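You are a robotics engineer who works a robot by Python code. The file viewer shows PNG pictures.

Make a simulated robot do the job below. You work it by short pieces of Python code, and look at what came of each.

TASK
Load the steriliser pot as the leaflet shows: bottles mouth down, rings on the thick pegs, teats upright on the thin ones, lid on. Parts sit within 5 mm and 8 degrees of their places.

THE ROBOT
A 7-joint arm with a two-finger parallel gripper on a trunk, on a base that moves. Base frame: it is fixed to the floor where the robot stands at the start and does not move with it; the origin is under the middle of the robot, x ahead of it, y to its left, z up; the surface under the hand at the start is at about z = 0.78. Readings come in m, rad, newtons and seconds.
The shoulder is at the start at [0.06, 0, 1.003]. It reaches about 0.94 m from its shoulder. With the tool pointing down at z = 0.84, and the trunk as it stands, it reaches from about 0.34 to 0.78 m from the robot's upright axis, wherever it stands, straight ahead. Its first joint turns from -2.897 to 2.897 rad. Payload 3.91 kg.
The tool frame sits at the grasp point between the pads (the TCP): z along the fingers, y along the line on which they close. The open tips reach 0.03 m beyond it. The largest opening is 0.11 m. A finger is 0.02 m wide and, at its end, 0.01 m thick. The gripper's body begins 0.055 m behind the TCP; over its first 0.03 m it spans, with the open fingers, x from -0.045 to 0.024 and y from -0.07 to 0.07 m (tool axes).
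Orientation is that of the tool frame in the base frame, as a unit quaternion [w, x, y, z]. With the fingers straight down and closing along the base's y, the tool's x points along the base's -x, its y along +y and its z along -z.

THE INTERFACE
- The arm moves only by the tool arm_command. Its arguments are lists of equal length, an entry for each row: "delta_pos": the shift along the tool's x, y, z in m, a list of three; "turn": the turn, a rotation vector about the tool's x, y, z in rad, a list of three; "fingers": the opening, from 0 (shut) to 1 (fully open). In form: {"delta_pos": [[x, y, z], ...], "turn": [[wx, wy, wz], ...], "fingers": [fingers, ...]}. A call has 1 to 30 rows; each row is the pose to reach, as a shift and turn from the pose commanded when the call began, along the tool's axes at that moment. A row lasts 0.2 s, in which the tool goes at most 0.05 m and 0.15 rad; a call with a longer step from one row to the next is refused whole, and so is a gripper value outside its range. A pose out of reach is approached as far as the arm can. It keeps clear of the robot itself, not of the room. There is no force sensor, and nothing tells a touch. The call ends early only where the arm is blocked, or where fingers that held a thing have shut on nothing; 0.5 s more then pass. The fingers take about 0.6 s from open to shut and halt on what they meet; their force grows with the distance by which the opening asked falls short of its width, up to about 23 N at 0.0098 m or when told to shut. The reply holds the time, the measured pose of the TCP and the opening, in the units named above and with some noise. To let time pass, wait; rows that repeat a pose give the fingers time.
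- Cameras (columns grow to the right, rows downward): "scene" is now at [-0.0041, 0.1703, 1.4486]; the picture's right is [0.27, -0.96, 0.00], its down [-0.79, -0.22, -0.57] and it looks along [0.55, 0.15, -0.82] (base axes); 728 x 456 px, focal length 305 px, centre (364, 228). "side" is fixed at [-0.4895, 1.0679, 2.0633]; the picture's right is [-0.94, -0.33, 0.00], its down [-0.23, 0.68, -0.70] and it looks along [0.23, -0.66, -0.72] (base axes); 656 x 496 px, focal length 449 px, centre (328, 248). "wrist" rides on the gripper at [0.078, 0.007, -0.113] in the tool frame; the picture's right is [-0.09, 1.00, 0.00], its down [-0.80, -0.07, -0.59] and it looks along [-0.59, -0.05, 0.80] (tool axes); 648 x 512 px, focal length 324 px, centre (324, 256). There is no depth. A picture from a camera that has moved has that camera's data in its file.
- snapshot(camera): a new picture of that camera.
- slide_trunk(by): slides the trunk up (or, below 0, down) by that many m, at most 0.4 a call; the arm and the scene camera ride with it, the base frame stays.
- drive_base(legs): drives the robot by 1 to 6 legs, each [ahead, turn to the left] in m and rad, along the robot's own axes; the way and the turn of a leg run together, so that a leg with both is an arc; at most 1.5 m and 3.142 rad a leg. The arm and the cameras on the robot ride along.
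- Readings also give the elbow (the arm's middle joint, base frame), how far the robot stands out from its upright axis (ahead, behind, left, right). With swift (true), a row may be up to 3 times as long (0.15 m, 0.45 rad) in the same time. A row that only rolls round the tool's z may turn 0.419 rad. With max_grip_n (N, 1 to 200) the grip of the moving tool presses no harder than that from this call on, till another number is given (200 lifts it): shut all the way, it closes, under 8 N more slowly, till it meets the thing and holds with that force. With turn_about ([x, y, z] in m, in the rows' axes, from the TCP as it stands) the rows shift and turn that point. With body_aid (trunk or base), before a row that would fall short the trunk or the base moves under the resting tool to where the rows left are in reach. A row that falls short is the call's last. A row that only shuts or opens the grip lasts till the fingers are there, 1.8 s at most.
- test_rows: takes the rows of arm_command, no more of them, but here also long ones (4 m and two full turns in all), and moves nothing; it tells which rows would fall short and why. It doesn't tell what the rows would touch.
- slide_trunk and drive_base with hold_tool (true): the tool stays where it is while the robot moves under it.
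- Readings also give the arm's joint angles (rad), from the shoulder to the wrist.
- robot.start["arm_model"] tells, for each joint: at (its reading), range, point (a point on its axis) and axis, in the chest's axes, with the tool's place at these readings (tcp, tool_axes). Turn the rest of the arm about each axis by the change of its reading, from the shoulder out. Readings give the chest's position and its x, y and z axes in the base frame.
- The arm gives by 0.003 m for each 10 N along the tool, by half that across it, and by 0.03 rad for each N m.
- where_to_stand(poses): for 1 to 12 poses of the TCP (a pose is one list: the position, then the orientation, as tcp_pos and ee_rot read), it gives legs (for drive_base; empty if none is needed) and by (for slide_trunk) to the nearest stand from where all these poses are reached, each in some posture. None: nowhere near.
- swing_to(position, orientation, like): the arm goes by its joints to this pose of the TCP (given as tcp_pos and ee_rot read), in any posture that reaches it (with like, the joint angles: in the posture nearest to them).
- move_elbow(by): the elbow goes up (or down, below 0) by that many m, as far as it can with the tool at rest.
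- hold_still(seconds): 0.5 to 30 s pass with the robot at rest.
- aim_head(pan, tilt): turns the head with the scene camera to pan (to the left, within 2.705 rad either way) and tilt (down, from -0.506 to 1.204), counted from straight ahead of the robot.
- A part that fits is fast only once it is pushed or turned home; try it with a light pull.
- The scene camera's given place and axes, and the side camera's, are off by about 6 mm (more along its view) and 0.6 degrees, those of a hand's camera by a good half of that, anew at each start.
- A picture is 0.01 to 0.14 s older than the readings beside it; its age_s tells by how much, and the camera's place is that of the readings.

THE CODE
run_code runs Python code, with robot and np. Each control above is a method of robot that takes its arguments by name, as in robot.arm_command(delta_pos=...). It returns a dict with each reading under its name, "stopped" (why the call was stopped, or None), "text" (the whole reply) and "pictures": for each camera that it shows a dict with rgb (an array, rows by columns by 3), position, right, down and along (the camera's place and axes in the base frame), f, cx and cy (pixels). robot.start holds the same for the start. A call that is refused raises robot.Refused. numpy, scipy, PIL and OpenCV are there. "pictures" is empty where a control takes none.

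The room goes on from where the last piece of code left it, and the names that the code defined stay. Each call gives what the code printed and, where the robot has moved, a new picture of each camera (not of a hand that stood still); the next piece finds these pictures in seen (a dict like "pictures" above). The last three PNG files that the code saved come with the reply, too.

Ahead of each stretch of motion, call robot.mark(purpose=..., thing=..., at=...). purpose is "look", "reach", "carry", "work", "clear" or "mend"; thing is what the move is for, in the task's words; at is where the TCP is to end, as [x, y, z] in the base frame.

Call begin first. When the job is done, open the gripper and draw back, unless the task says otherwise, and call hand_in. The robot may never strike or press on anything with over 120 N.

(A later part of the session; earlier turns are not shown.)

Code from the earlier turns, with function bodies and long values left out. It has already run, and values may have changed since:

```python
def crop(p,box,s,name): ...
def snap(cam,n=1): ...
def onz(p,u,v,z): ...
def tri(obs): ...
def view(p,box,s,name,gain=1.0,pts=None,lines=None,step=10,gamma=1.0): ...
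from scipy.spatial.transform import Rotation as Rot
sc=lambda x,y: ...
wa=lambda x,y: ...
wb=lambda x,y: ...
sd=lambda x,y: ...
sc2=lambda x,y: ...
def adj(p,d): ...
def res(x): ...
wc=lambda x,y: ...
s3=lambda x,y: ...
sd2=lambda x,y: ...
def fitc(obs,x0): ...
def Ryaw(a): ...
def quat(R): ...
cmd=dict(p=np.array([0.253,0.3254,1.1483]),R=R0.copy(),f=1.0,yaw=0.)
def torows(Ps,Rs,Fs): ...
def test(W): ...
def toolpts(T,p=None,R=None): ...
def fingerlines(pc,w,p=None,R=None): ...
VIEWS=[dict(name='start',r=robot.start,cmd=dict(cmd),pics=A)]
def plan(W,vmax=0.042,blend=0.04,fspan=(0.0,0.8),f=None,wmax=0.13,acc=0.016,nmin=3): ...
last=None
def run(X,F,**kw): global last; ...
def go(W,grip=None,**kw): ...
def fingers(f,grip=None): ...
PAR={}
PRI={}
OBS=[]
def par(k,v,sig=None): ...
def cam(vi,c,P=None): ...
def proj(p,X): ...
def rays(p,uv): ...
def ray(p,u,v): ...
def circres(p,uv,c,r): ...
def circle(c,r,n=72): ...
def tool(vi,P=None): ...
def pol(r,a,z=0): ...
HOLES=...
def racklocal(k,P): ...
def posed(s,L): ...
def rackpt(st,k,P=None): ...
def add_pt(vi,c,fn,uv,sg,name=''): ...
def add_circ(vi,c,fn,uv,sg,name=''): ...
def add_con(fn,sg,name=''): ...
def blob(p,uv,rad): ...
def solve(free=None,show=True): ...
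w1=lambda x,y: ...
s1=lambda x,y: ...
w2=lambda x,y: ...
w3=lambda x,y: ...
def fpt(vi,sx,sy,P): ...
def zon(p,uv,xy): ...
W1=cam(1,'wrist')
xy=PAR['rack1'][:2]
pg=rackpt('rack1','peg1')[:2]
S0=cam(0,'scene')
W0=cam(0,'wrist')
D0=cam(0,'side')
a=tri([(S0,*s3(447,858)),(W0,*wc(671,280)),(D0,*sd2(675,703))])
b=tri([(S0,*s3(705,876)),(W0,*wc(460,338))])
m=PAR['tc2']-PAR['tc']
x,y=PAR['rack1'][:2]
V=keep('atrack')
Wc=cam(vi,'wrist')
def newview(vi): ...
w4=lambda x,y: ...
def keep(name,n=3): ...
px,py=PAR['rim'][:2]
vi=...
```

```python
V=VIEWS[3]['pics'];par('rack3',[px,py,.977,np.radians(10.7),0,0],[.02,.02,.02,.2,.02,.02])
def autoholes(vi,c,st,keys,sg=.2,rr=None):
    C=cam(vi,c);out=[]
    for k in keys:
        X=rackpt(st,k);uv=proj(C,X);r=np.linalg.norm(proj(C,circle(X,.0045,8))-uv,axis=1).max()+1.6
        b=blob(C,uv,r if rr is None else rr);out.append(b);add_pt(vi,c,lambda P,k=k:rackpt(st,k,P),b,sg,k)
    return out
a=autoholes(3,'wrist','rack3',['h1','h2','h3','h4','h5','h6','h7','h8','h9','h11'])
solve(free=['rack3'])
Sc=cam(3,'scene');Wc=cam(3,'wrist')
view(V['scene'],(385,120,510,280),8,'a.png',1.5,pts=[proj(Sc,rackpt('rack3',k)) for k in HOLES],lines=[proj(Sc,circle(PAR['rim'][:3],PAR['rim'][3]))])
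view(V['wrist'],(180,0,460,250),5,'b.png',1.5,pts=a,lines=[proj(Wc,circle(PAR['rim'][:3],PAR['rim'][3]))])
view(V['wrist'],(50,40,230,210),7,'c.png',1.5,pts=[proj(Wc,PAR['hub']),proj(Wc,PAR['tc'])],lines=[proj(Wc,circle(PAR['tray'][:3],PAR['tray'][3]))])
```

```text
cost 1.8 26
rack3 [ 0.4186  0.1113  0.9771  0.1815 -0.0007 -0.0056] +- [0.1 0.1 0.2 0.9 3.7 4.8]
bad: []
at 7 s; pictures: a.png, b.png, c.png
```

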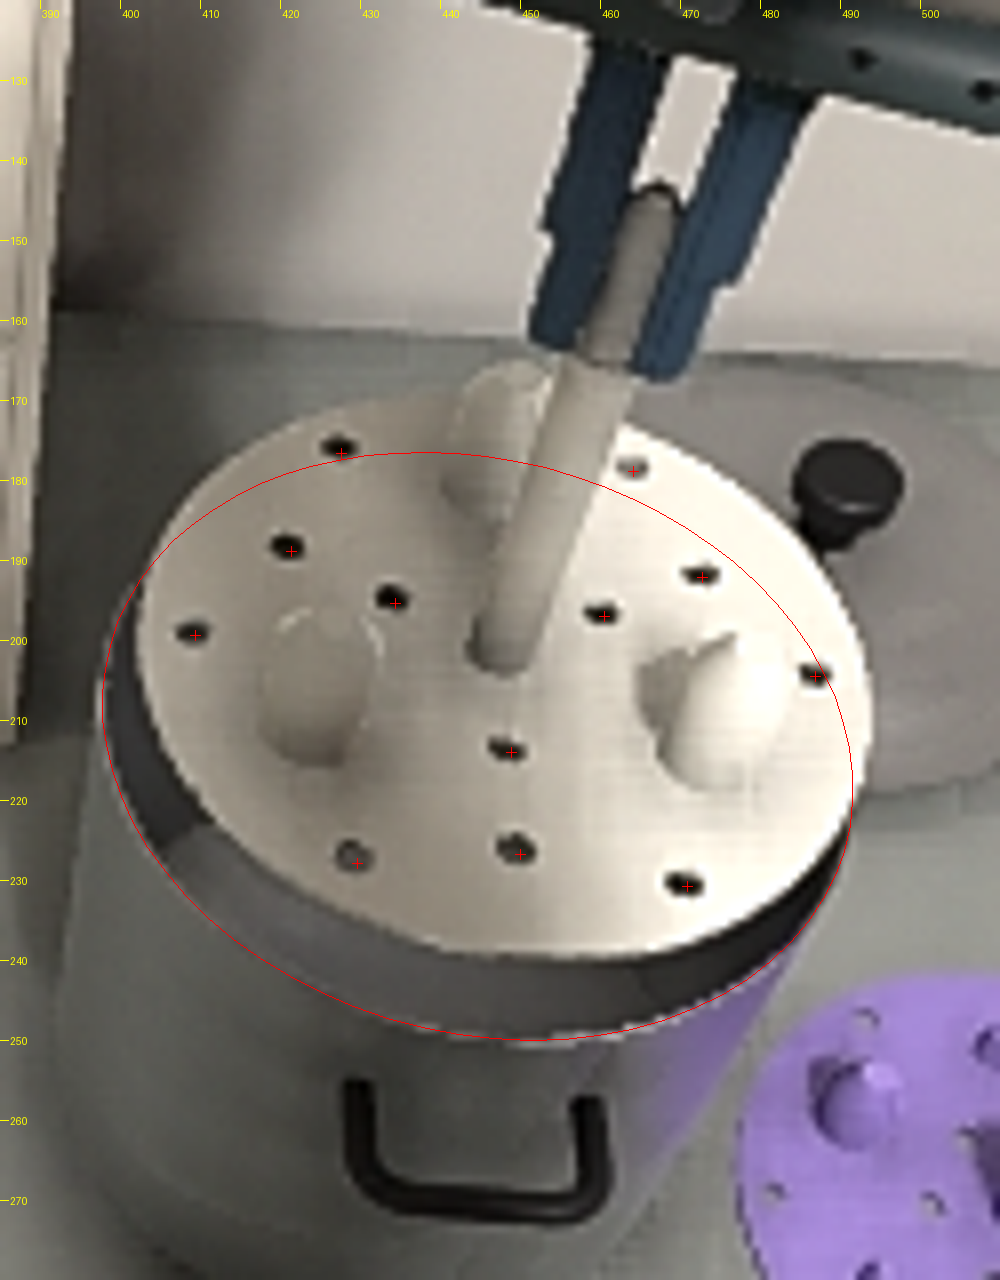

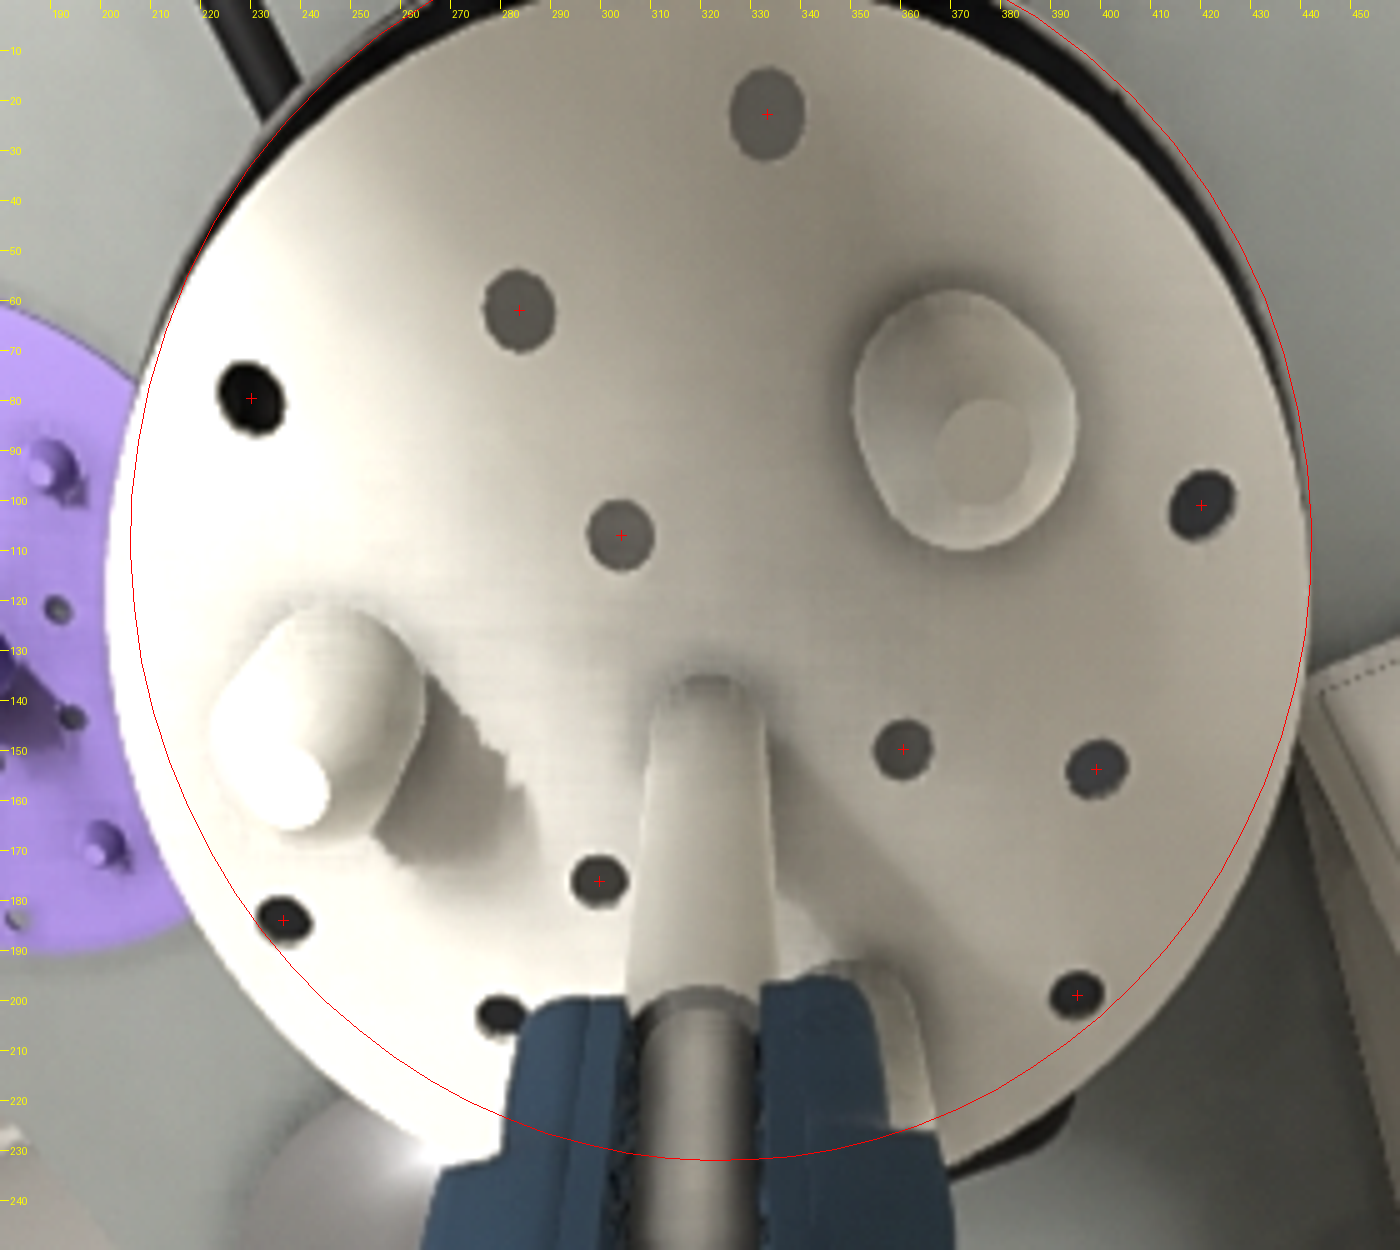

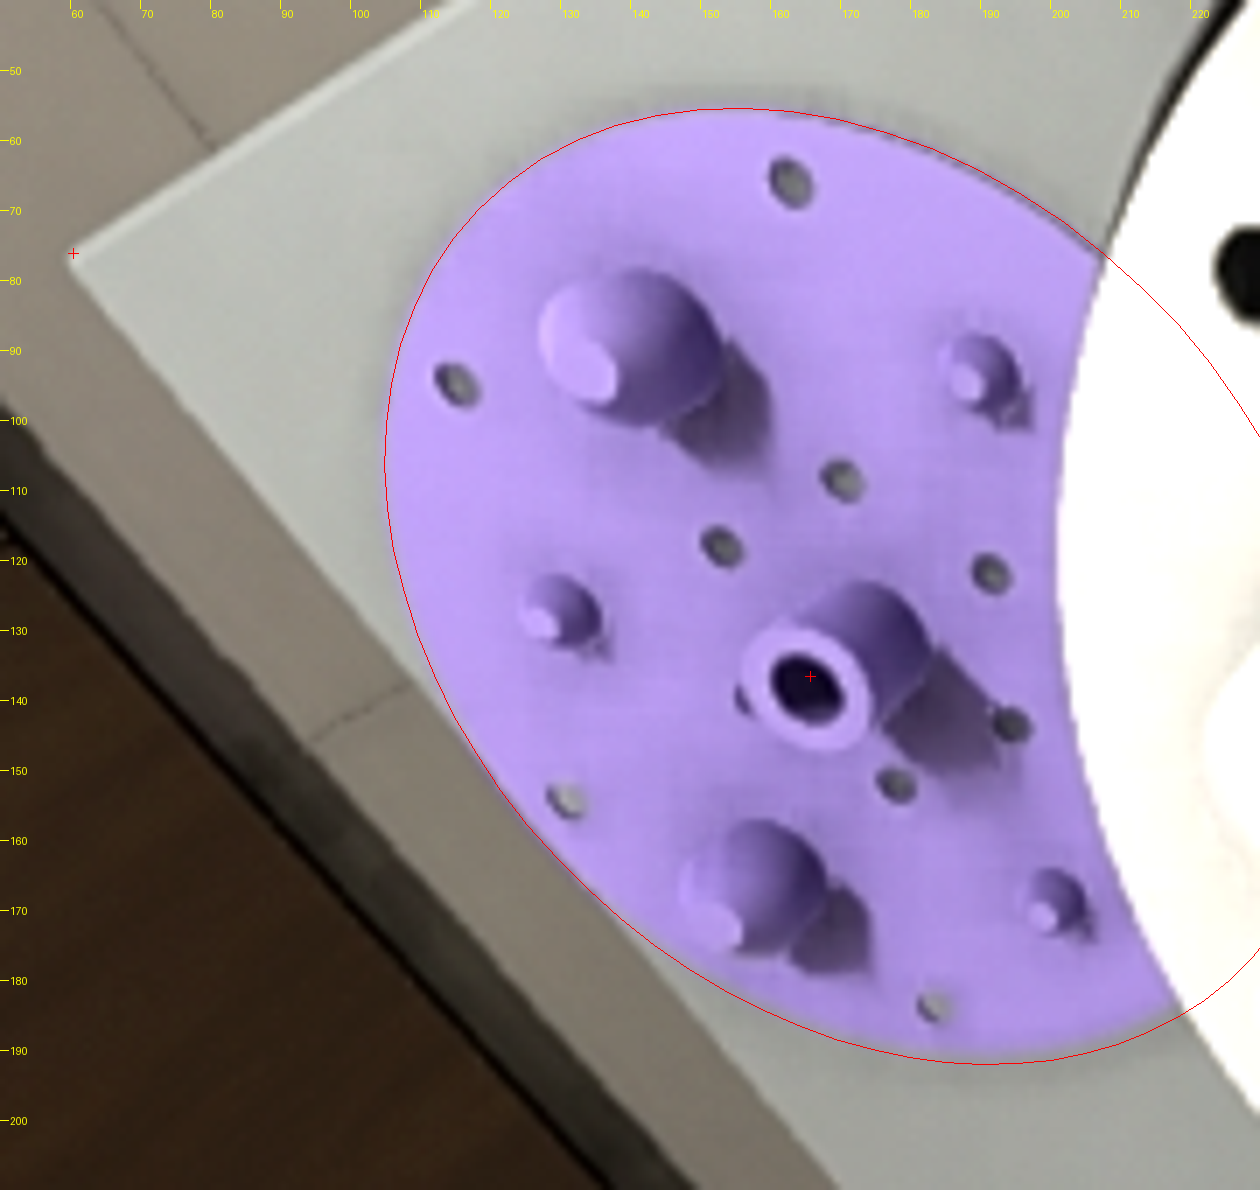

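```python
autoholes(3,'scene','rack3',['h2','h3','h4','h5','h6','h7','h8','h9','h10','h11'])
w5=lambda x,y:np.array((180+x/5,y/5));w6=lambda x,y:np.array((50+x/7,40+y/7))
rimf=lambda P:(P['rim'][:3],P['rim'][3])
add_circ(3,'wrist',rimf,[w5(*q) for q in [(410,3),(307,87),(268,128),(200,235),(1008,3),(1122,92),(1200,200),(1265,335)]],.6,'rim')
add_pt(3,'wrist',lambda P:P['dot'],blob(V['wrist'],(502.5,156.5),9),.2,'dot')
add_pt(3,'wrist',lambda P:P['hub'],w6(807,688),.4,'hub');add_pt(3,'wrist',lambda P:P['tc'],w6(67,259),.7,'tc')
par('traygeo',[.058,.022,.058,.012,.03,.075,.033],.01)  # thick r,h; thin r,h; hole radii; hub height
def traylocal(k,P):
    g=P['traygeo'];i=int(k[1:]) if k!='hub' else 0
    if k=='hub': return np.array([0,0,g[6]])
    return {'K':pol(g[0],120*i,g[1]),'N':pol(g[2],60+120*i,g[3]),'i':pol(g[4],30+60*i),'o':pol(g[5],30+60*i)}[k[0]]
def traypt(st,k,P=None):
    P=PAR if P is None else P
    return posed(P[st],traylocal(k,P))
par('tray0',[.416,-.089,.786,np.radians(195)],[.02,.02,.02,.3])
for k,q in dict(K0=(591,371),K1=(720,927),N0=(543,623),N1=(1042,915),N2=(967,382),hub=(807,688),i0=(721,547),i2=(895,785),i3=(1010,724),i4=(991,574),i5=(842,481),o0=(457,385),o1=(566,801),o2=(934,1006),o5=(791,183)).items():
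    add_pt(3,'wrist',lambda P,k=k:traypt('tray0',k,P),w6(*q),.35,k)
for k,q in dict(hub=(969,740),i0=(992,849),i1=(1017,787),i4=(850,774),i5=(906,842),o0=(1091,969),o1=(1161,797),o2=(1006,626),o3=(792,611),o4=(713,763),o5=(858,951)).items():
    add_pt(0,'scene',lambda P,k=k:traypt('tray0',k,P),np.array(sc2(*q)),.4,k)
add_con(lambda P:P['tray'][:2]-P['tray0'][:2],.0005,'tt');add_con(lambda P:P['hub']-traypt('tray0','hub',P),.0003,'th')
solve(show=['scene','wrist','n0','n1','n2','n3','rack1','rack3','rim','rackgeo','tc','tray0','tray','traygeo','B1','B2','B3','m1'])
print(tool(3)[0],cmd['p'])
view(V['scene'],(215,80,400,215),8,'c.png',1.4)
view(V['wrist'],(490,190,630,340),7,'b.png',1.4)
```

```text
cost 71.1 658
scene [ 0.0049 -0.0028  0.0044 -0.0017 -0.0033  0.0016] +- [1.3 1.3 2.6 1.8 1.9 1.9]
wrist [ 0.0003 -0.0025  0.0003 -0.005  -0.0034 -0.001 ] +- [0.3 0.5 1.3 1.8 1.8 1.9]
rackgeo [0.03   0.0599 0.076  0.0549 0.0406 0.1453 0.0894] +- [0.1 0.2 0.2 0.2 0.4 0.6 0.3]
n0 [ 0.     -0.     -0.0004 -0.0015 -0.0005  0.0006] +- [0.5 0.5 0.5 1.5 1.5 1.4]
n1 [-0.0003 -0.0001  0.0015  0.0007  0.0002 -0.0025] +- [0.4 0.4 0.4 1.5 1.5 1.5]
rack1 [0.3866 0.3249 0.7929 0.5129] +- [0.8 0.5 1.6 2.4]
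m1 [0.446  0.4599 0.7866] +- [1.3 0.9 2. ]
B1 [0.2304 0.6072 0.8826] +- [1.1 1.3 1.8]
B2 [0.3033 0.6205 0.8825] +- [1.2 1.3 1.8]
B3 [0.3772 0.634  0.8824] +- [1.4 1.4 1.8]
tc [ 0.3238 -0.1896  0.7829] +- [1.5 1.9 2.2]
rim [0.4183 0.1133 0.95   0.0949] +- [0.9 0.7 1.4 0.3]
tray [ 0.4142 -0.0869  0.7855  0.0857] +- [1.4 1.4 2.1 0.6]
n2 [ 0.      0.0016 -0.0003  0.0015 -0.0008 -0.0015] +- [0.4 0.5 0.4 1.6 1.7 1.7]
n3 [ 0.0001  0.0009  0.0002  0.0018 -0.0008 -0.002 ] +- [0.5 0.6 0.4 1.7 1.7 1.8]
rack3 [ 0.4189  0.1125  0.9774  0.1785  0.0017 -0.0079] +- [0.8 0.6 1.4 2.7 3.3 4.2]
traygeo [0.0552 0.0254 0.0556 0.0083 0.0278 0.0745 0.0299] +- [0.4 0.8 0.4 0.6 0.2 0.4 0.7]
tray0 [ 0.414  -0.0868  0.7856  3.3253] +- [1.3 1.3 2.1 3.2]
bad: []
[0.41884162 0.11232179 1.11232246] [0.41869324 0.11315691 1.112     ]
at 7 s; pictures: c.png, b.png
```

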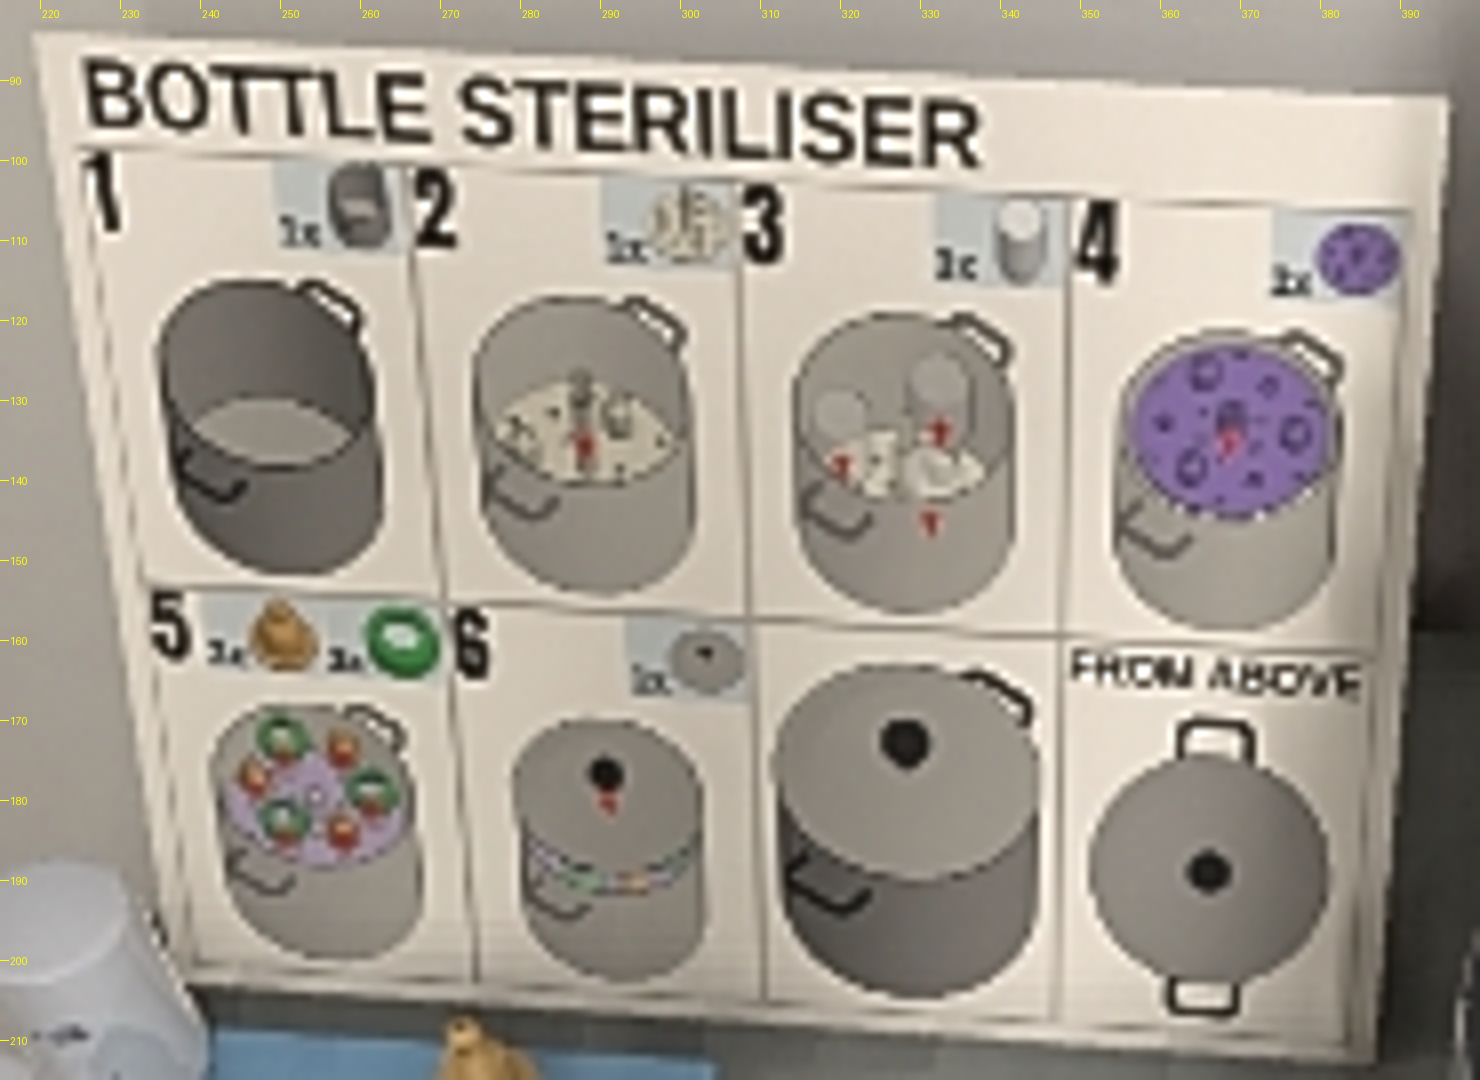

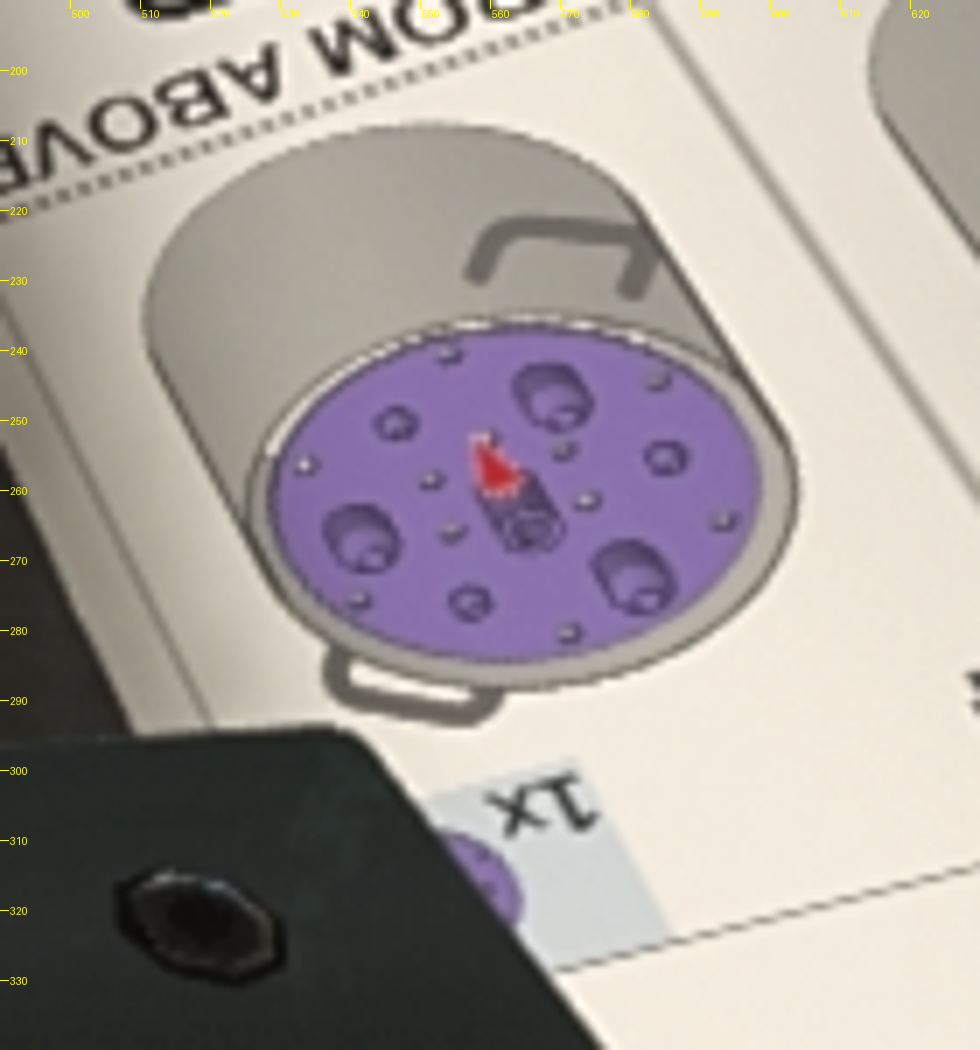

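```python
px,py=PAR['rim'][:2]
go([[px,py,0.9305,-8.5]],vmax=.028,acc=.007)
vi=keep('rack down')
par('rack4',[px,py,.796,np.radians(10.7),0,0],[.02,.02,.02,.2,.01,.01])
a=autoholes(vi,'wrist','rack4',['h1','h2','h3','h4','h5','h6','h7','h8','h9','h11'])
solve(free=['rack4'])
for v,st in [(3,'rack3'),(4,'rack4')]:
    p,R=tool(v);print(R.T@(PAR[st][:3]-p))
Wc=cam(vi,'wrist')
view(Wc,(0,0,648,400),2.2,'b.png',1.5,pts=a,lines=[proj(Wc,circle(PAR['rim'][:3],PAR['rim'][3]))],step=20)
```

```text
11 rows t 9.9 tcp [0.4194, 0.1116, 0.9317] err mm [ 1.1 -1.7  1.2] rot err deg [ 0.    0.   -0.22] w 0.0112 chest [-0.0001, 0.0015, 1.0023]
view 4 rack down
cost 199.8 26
rack4 [ 0.4166  0.1124  0.8034  0.1726 -0.0851  0.0137] +- [0.1 0.1 0.4 2.2 9.1 7.3]
bad: [(('h1', 4, 'wrist'), 20.8), (('h3', 4, 'wrist'), 37.1), (('h4', 4, 'wrist'), 2.8), (('h5', 4, 'wrist'), 3.1), (('h6', 4, 'wrist'), 2.4), (('h7', 4, 'wrist'), 4.8), (('h9', 4, 'wrist'), 4.6), (('h11', 4, 'wrist'), 11.8)]
[ 0.00036681 -0.00007532  0.13492456]
[0.00107046 0.00016758 0.12857343]
at 10 s; pictures: scene, wrist, side, b.png
```

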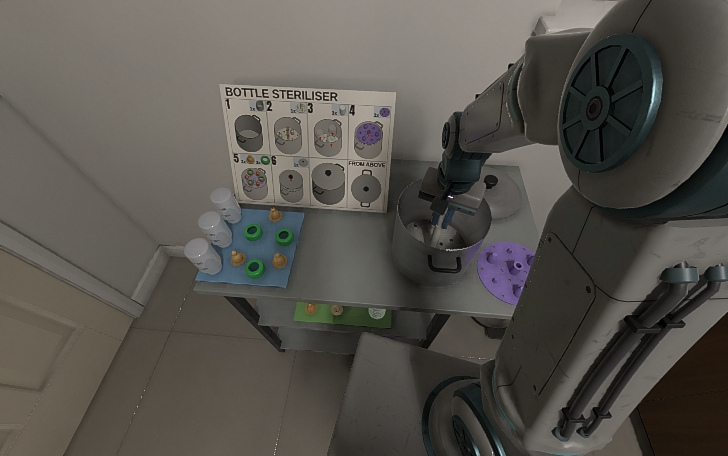

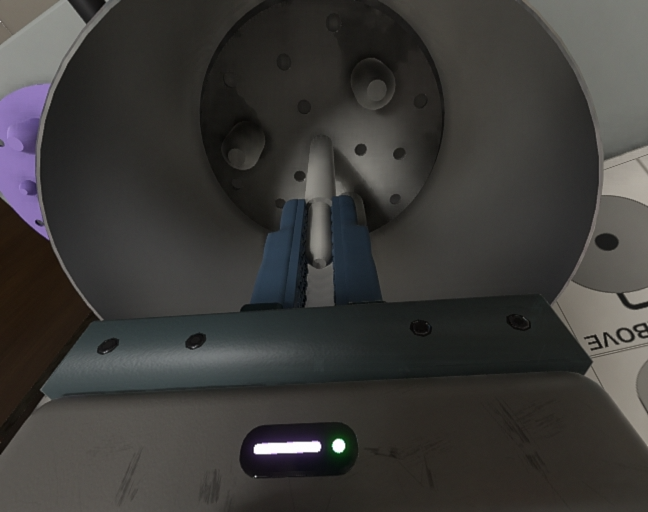

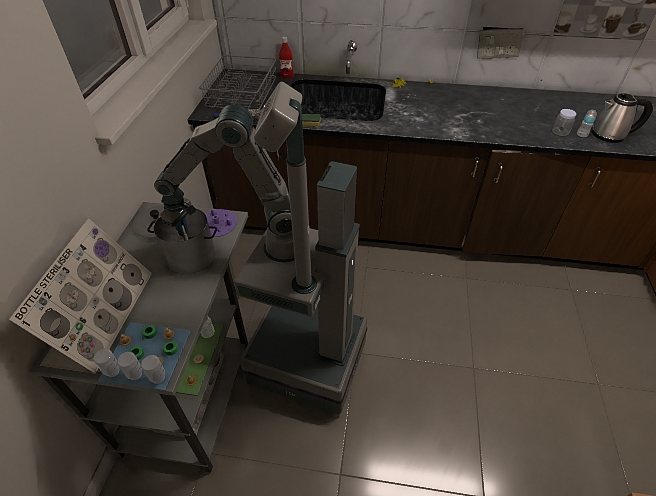

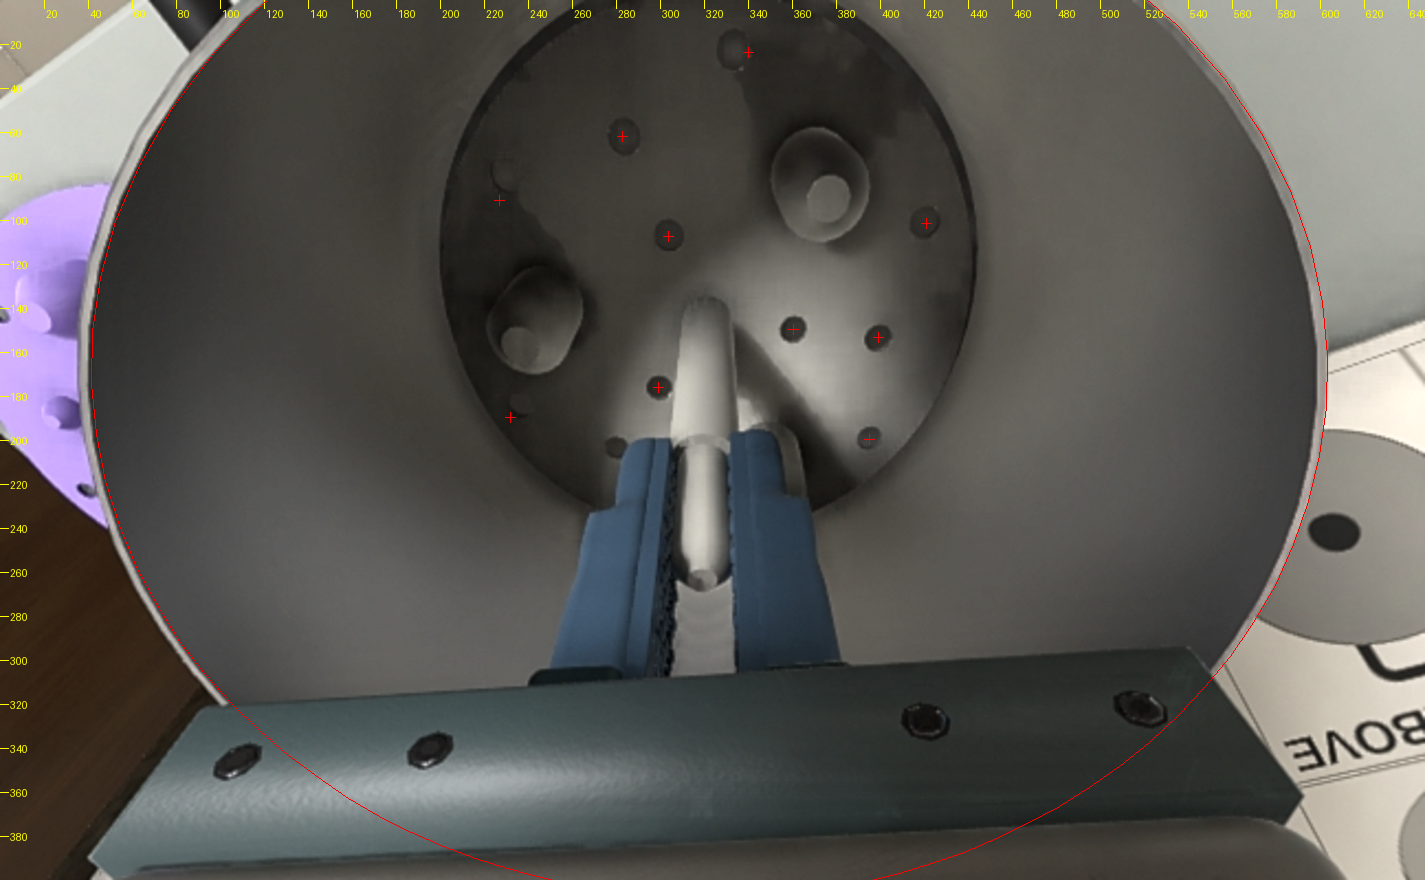

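```python
OBS[:]=[o for o in OBS if not(o[1]==4 and o[0] in('h1','h3','h9','h2','h5'))]
w7=lambda x,y:np.array((x/2.2,y/2.2))
add_circ(4,'wrist',rimf,[w7(*q) for q in [(252,3),(198,58),(113,205),(84,380),(117,543),(225,703),(1148,3),(1258,138),(1322,370),(1290,540),(1215,671)]],.7,'rim')
add_pt(4,'wrist',lambda P:P['dot'],blob(Wc,w7(1334,532),16),.25,'dot')
for k,q in dict(peg1=(828,199),peg2=(520,347),tip=(703,579)).items(): add_pt(4,'wrist',lambda P,k=k:rackpt('rack4',k,P),w7(*q),.5,k)
def inhand(v,st,P):
    p,R=tool(v,P);return R.T@(P[st][:3]-p)
add_con(lambda P:(inhand(3,'rack3',P)-inhand(4,'rack4',P))[:2],.0002,'hold')
solve(show=['wrist','n4','rack3','rack4','rim'])
print(inhand(3,'rack3',PAR),inhand(4,'rack4',PAR),tool(4)[0])
robot.mark(purpose='clear',thing='white bottle rack',at=[px,py,1.02])
fingers(.3)
vi=keep('rack released')
im=np.hstack([VIEWS[4]['pics']['wrist']['rgb'][0:290,190:460],VIEWS[5]['pics']['wrist']['rgb'][0:290,190:460]])
view(dict(rgb=im),(0,0,540,290),2.8,'a.png',2.0,step=20)
```

```text
cost 83.3 707
wrist [ 0.0004 -0.0024  0.0001 -0.0047 -0.0035 -0.0005] +- [0.3 0.5 1.3 1.7 1.7 1.7]
rim [0.4184 0.1131 0.9498 0.095 ] +- [0.8 0.5 1.3 0.3]
rack3 [ 0.4189  0.1124  0.9773  0.1786  0.0017 -0.0078] +- [0.8 0.5 1.3 2.4 3.2 4.1]
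n4 [ 0.0004  0.0005 -0.0003  0.0015  0.     -0.0003] +- [0.4 0.5 0.4 1.7 1.9 1.7]
rack4 [ 0.4176  0.1129  0.7968  0.1808 -0.0009 -0.0064] +- [0.8 0.5 1.5 3.2 2.4 3.1]
bad: []
[ 0.00037483 -0.00005862  0.13497316] [ 0.00045522 -0.00011085  0.1347423 ] [0.41783797 0.11272975 0.93158233]
1 rows t 10.5 tcp [0.418, 0.1128, 0.931] err mm [-0.3 -0.5  0.5] rot err deg [ 0.    0.   -0.22] w 0.0332 chest [-0.0002, 0.0014, 1.0022]
view 5 rack released
at 11 s; pictures: scene, wrist, side, a.png
```

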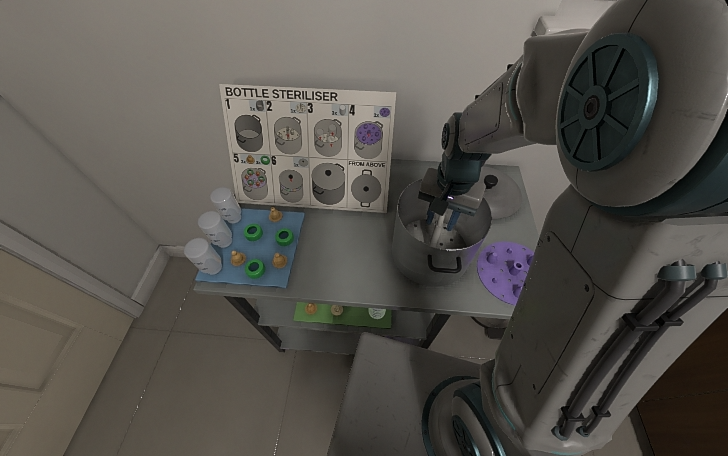

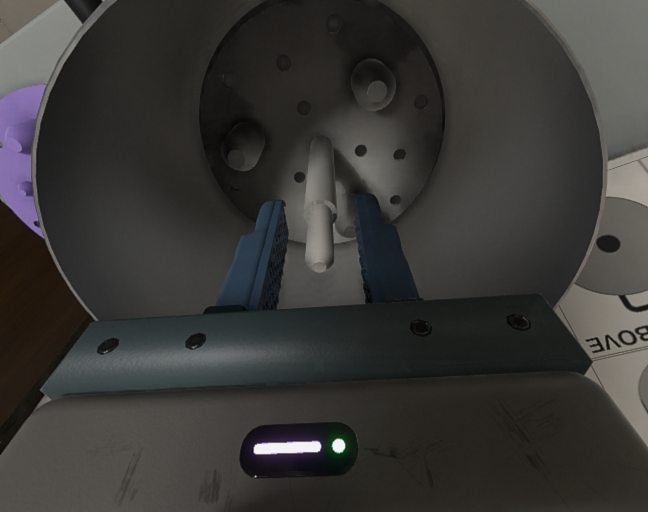

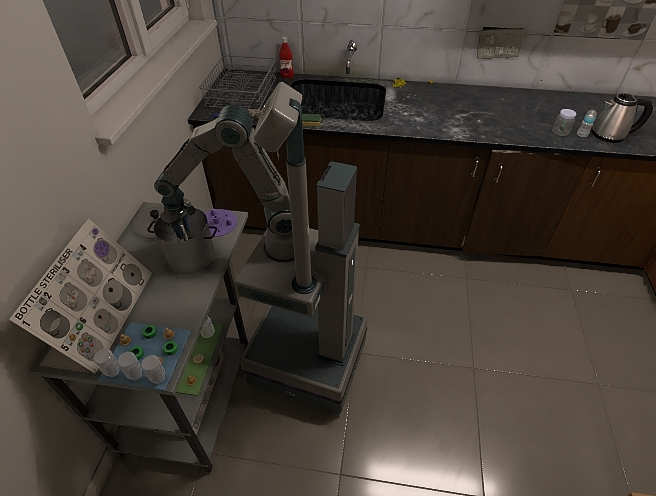

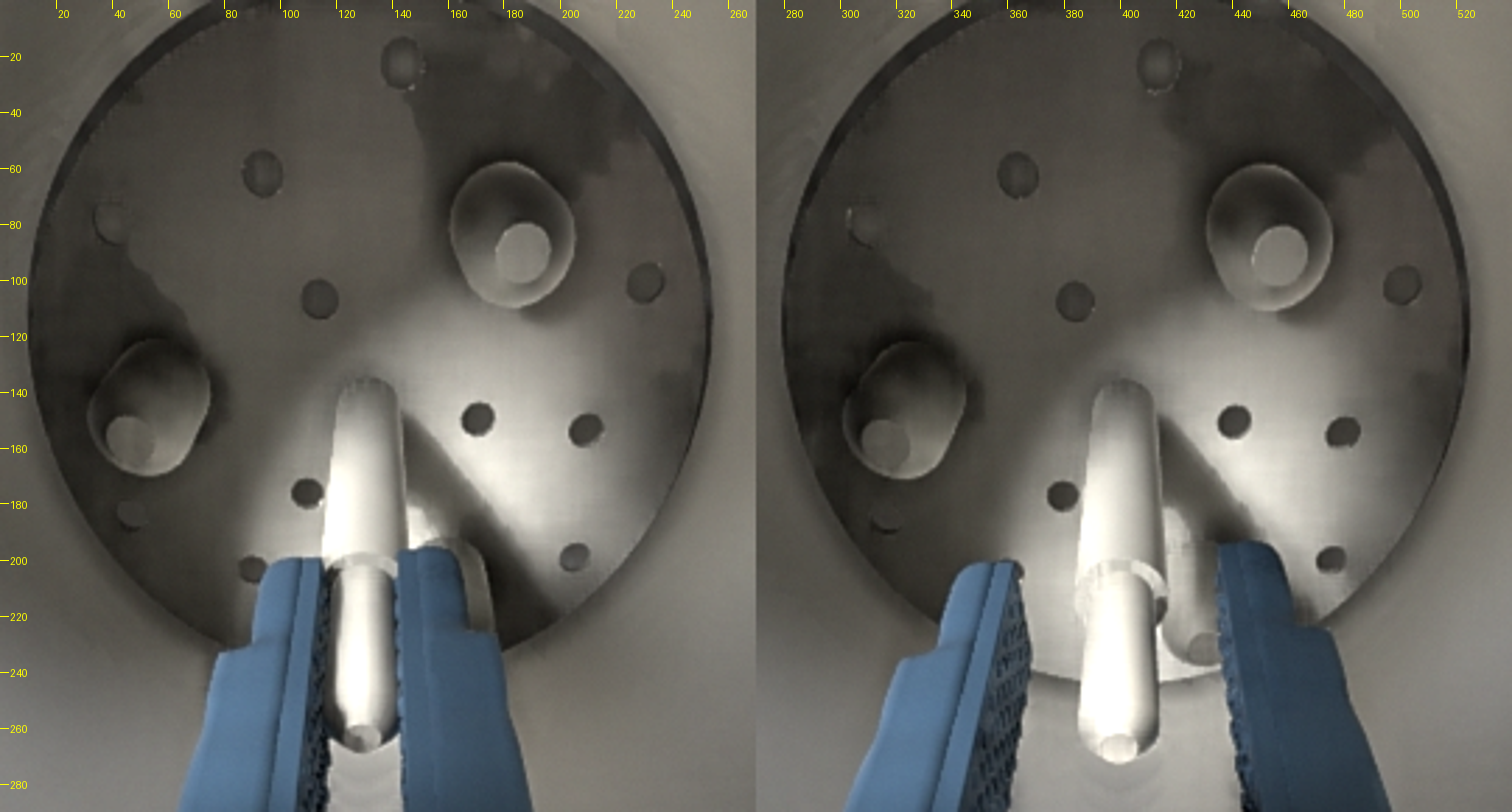

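```python
par('rackP',PAR['rack4'][:4],[.02,.02,.02,.2])
autoholes(5,'wrist','rackP',['h4','h6','h7','h8','h11'],sg=.3)
w8=lambda x,y:np.array((190+x/2.8-270,y/2.8))
for k,q in dict(peg1=(1280,256),peg2=(886,447),tip=(1119,748),h1=(1160,66),h2=(1018,175),h5=(1402,285)).items(): add_pt(5,'wrist',lambda P,k=k:rackpt('rackP',k,P),w8(*q),.4,k)
add_pt(5,'wrist',lambda P:P['dot'],blob(cam(5,'wrist'),(608,243.5),16),.25,'dot')
from scipy.ndimage import map_coordinates, gaussian_filter1d
def profile(p,c,r,angs,half=7,chan=None):
    g=p['rgb'].astype(float);g=g.mean(2) if chan is None else g@np.array(chan,float)
    t=np.arange(-half,half+.01,.2)
    for a in angs:
        q=proj(p,c+pol(r,a));tt=proj(p,c+pol(r,a+.5))-q;n=np.array([tt[1],-tt[0]]);n/=np.linalg.norm(n)
        if n@(proj(p,c+pol(r*1.01,a))-q)<0:n=-n
        if not(half<q[0]<g.shape[1]-half and half<q[1]<g.shape[0]-half): continue
        xy=q+t[:,None]*n
        yield a,xy,map_coordinates(g,[xy[:,1]-.5,xy[:,0]-.5],order=1)
def edges(p,c,r,angs,sign,half=5,chan=None,thr=1.5):
    out=[]
    for a,xy,v in profile(p,np.array(c),r,angs,half,chan):
        d=gaussian_filter1d(v,3,order=1)*5;d=np.abs(d) if sign==0 else d*sign;i=d.argmax()
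        if d[i]>thr and 2<i<len(d)-3: out.append(xy[i])
    return np.array(out)
def ridge(p,c,r,angs,half=8):
    out=[]
    for a,xy,v in profile(p,np.array(c),r,angs,half):
        d=-gaussian_filter1d(v-v.mean(),7,order=2,mode='nearest');i=d.argmax()
        if 5<i<len(d)-6: out.append(xy[i])
    return np.array(out)
Wc=cam(5,'wrist');e=ridge(Wc,PAR['rim'][:3],PAR['rim'][3],list(range(30,100,8))+list(range(-115,-45,8)));e=e[e[:,1]<290]
add_circ(5,'wrist',rimf,e,1.0,'rim')
add_con(lambda P:P['rack4'][:3]-P['rackP'][:3],.0004,'same')
OBS[:]=[o for o in OBS if o[0]!='cmdp4']
solve(show=['wrist','n5','rackP','rim','B1','B2','B3','m1'])
view(Wc,(0,0,648,400),2,'b.png',1.5,pts=e,step=20)
bx,by,bz=PAR['B1']
robot.mark(purpose='reach',thing='first bottle',at=[bx,by,bz+.008])
go([[px,py,1.03,-8.5],[bx,by,1.0,10.5],[bx,by,.945,10.5]],f=.72,fspan=(.15,.8),blend=[.045,.04])
vi=keep('pre B1');Wc=cam(vi,'wrist')
view(Wc,(100,0,548,330),3,'a.png',1.3,lines=[proj(Wc,circle(PAR[k],.0255)) for k in('B1','B2','B3')],step=20)
```

```text
cost 90.4 752
wrist [ 0.0004 -0.0024  0.0001 -0.0045 -0.0037 -0.0002] +- [0.3 0.5 1.3 1.7 1.5 1.7]
m1 [0.4458 0.4596 0.7867] +- [1.2 0.9 1.9]
B1 [0.2303 0.6071 0.8828] +- [1.1 1.2 1.7]
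B2 [0.3033 0.6203 0.8827] +- [1.2 1.2 1.7]
B3 [0.3772 0.6338 0.8826] +- [1.3 1.3 1.7]
rim [0.4182 0.1131 0.9501 0.095 ] +- [0.8 0.5 1.3 0.3]
n5 [ 0.0004  0.0003  0.0004  0.0007  0.0001 -0.0004] +- [0.5 0.4 0.4 1.4 1.6 1.7]
rackP [0.4175 0.1129 0.797  0.1821] +- [0.8 0.5 1.5 3. ]
bad: [(('h8', 4, 'wrist'), 2.1)]
19 rows t 14.7 tcp [0.2298, 0.6067, 0.9441] err mm [-0.5 -0.4 -0.9] rot err deg [-0.01  0.11  0.17] w 0.0779 chest [-0.0001, 0.0016, 1.002]
view 6 pre B1
at 15 s; pictures: scene, wrist, side, b.png, a.png
```

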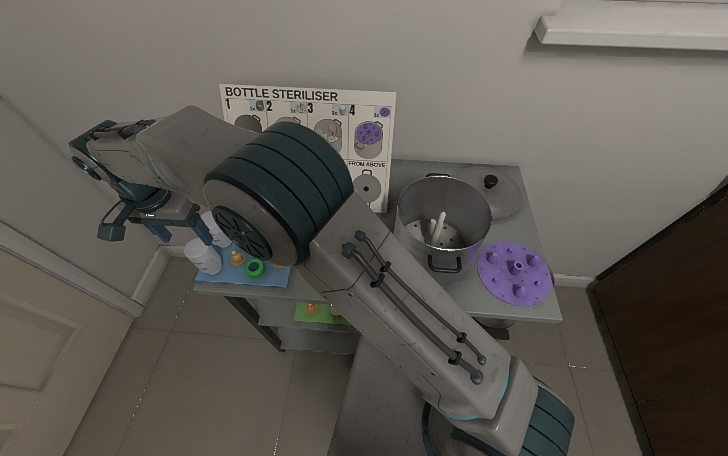

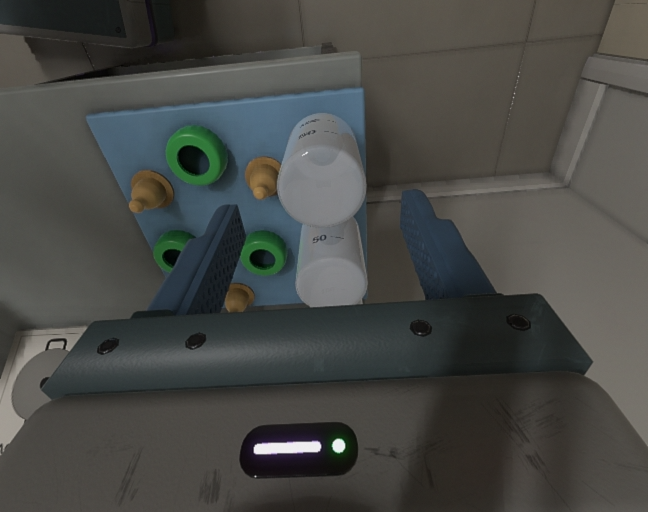

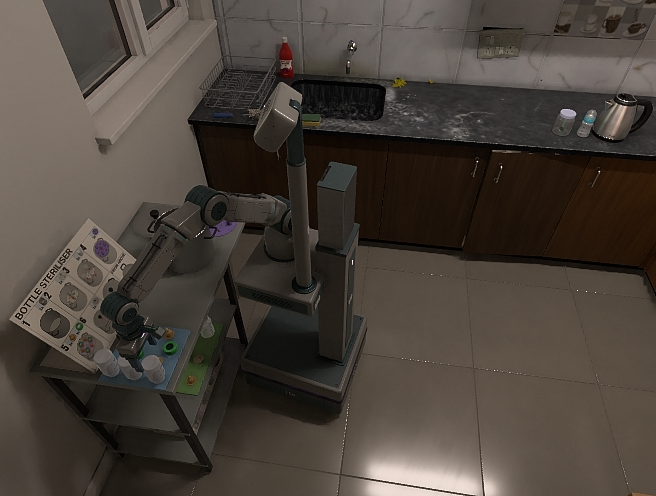

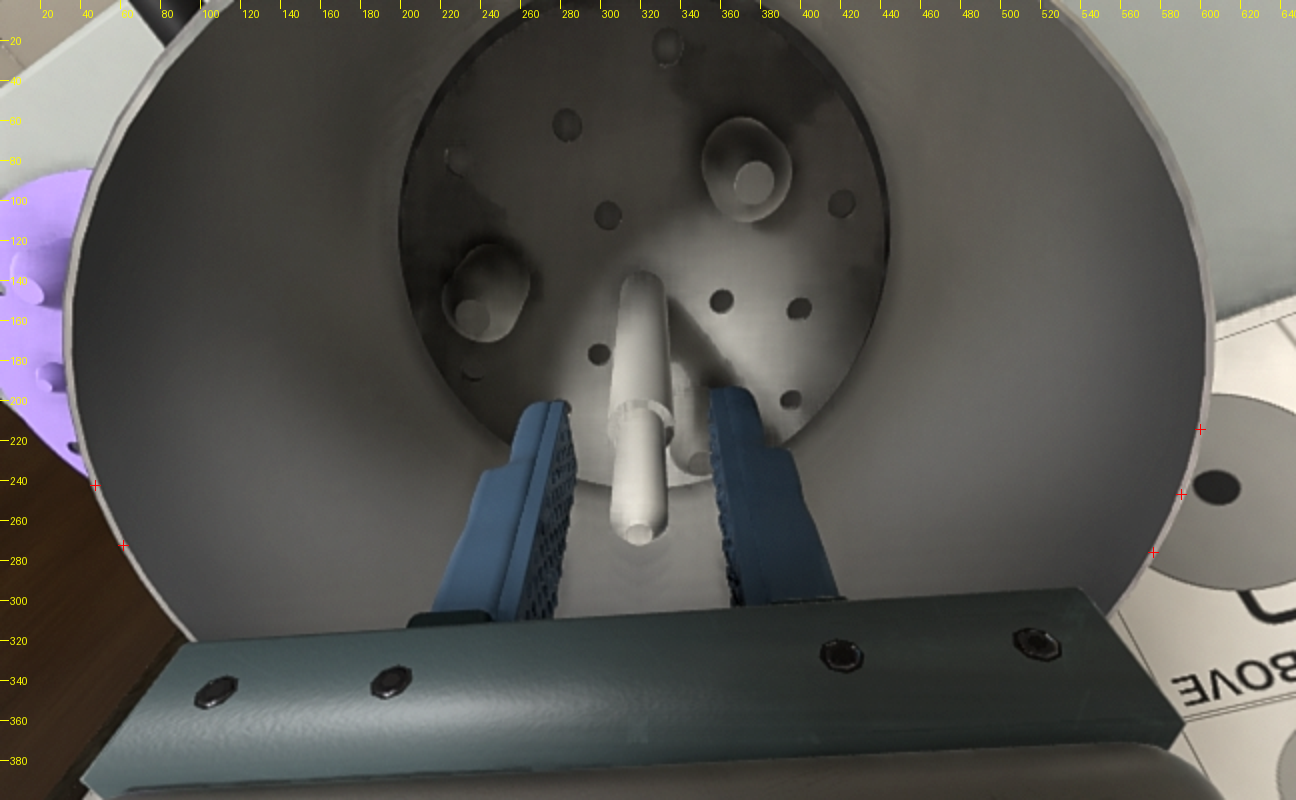

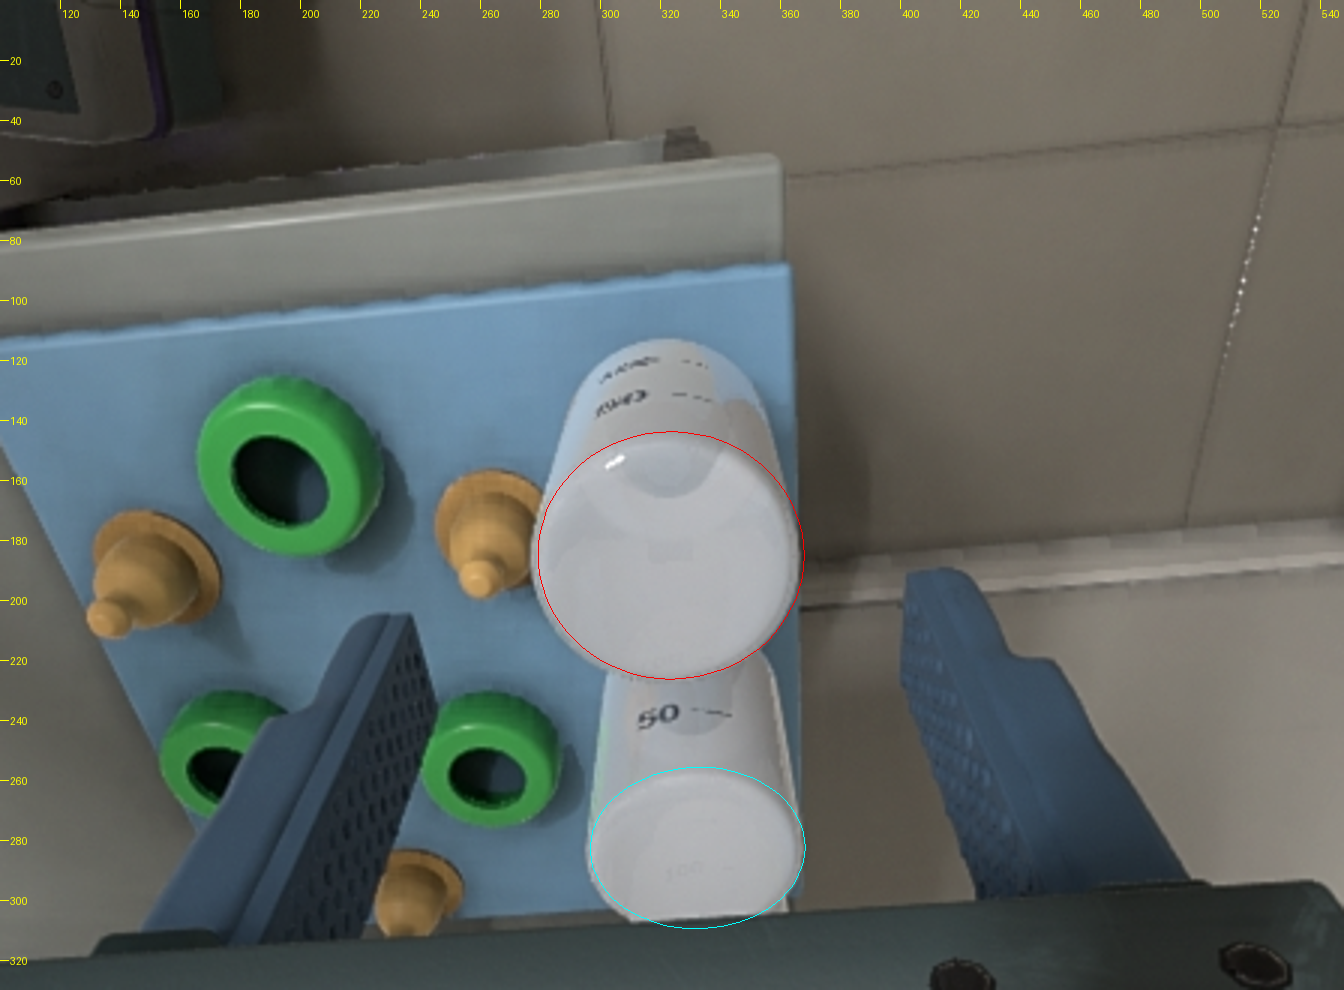

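```python
w9=lambda x,y:np.array((100+x/3,y/3))
for k,q in dict(R1=(281,481),R3=(487,778),T1=(108,620),T2=(479,580),m3=(790,264)).items(): add_pt(6,'wrist',lambda P,k=k:P[k],w9(*q),.6,k)
par('brad',[.026],.001)
def bcirc(k): return lambda P:(P[k]-[0,0,.001],P['brad'][0])
add_circ(6,'wrist',bcirc('B1'),[w9(*q) for q in [(531,560),(802,555),(607,669),(761,650)]],.5,'B1')
add_circ(6,'wrist',bcirc('B2'),[w9(*q) for q in [(586,850),(804,846),(628,919),(787,893)]],.5,'B2')
solve(show=['wrist','n6','rackP','B1','B2','B3','brad','m1','R1','T1'])
bx,by,bz=PAR['B1']
go([[bx,by,bz+.008,10.5]],f=.64,acc=.012)
fingers(0,grip=14)
vi=keep('B1 gripped');Wc=cam(vi,'wrist');p,R=tool(vi)
view(Wc,(180,80,468,330),4,'a.png',1.3,lines=[proj(Wc,toolpts(circle([0,0,z],.026),p,R)) for z in(.009,.08)],step=20)
```

```text
cost 99.3 783
wrist [ 0.0004 -0.0024  0.0002 -0.0045 -0.0037 -0.0001] +- [0.3 0.5 1.3 1.7 1.4 1.5]
m1 [0.4457 0.4595 0.7872] +- [1.1 0.8 1.7]
R1 [0.252  0.5066 0.8068] +- [0.9 0.6 1.5]
B1 [0.2307 0.607  0.8839] +- [0.9 0.6 1.5]
B2 [0.3039 0.6203 0.8839] +- [1.1 0.7 1.5]
B3 [0.3769 0.6332 0.8838] +- [1.2 1.  1.5]
T1 [0.2888 0.4605 0.8226] +- [0.8 0.6 1.5]
rackP [0.4175 0.1129 0.797  0.182 ] +- [0.8 0.5 1.4 2.8]
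n6 [-0.      0.0004 -0.0001  0.0013 -0.0011  0.0005] +- [0.5 0.6 0.5 2.2 2.  2.1]
brad [0.0261] +- [0.2]
bad: [(('h8', 4, 'wrist'), 2.0)]
5 rows t 16.1 tcp [0.2317, 0.6069, 0.8918] err mm [ 1.  -0.1 -0.1] rot err deg [-0.01  0.11  0.17] w 0.0717 chest [-0.0001, 0.0017, 1.002]
1 rows t 17.3 tcp [0.2318, 0.6066, 0.8922] err mm [ 1.1 -0.4  0.3] rot err deg [0.09 0.24 0.17] w 0.0512 chest [-0.0001, 0.0016, 1.002]
view 7 B1 gripped
at 17 s; pictures: scene, wrist, side, a.png
```

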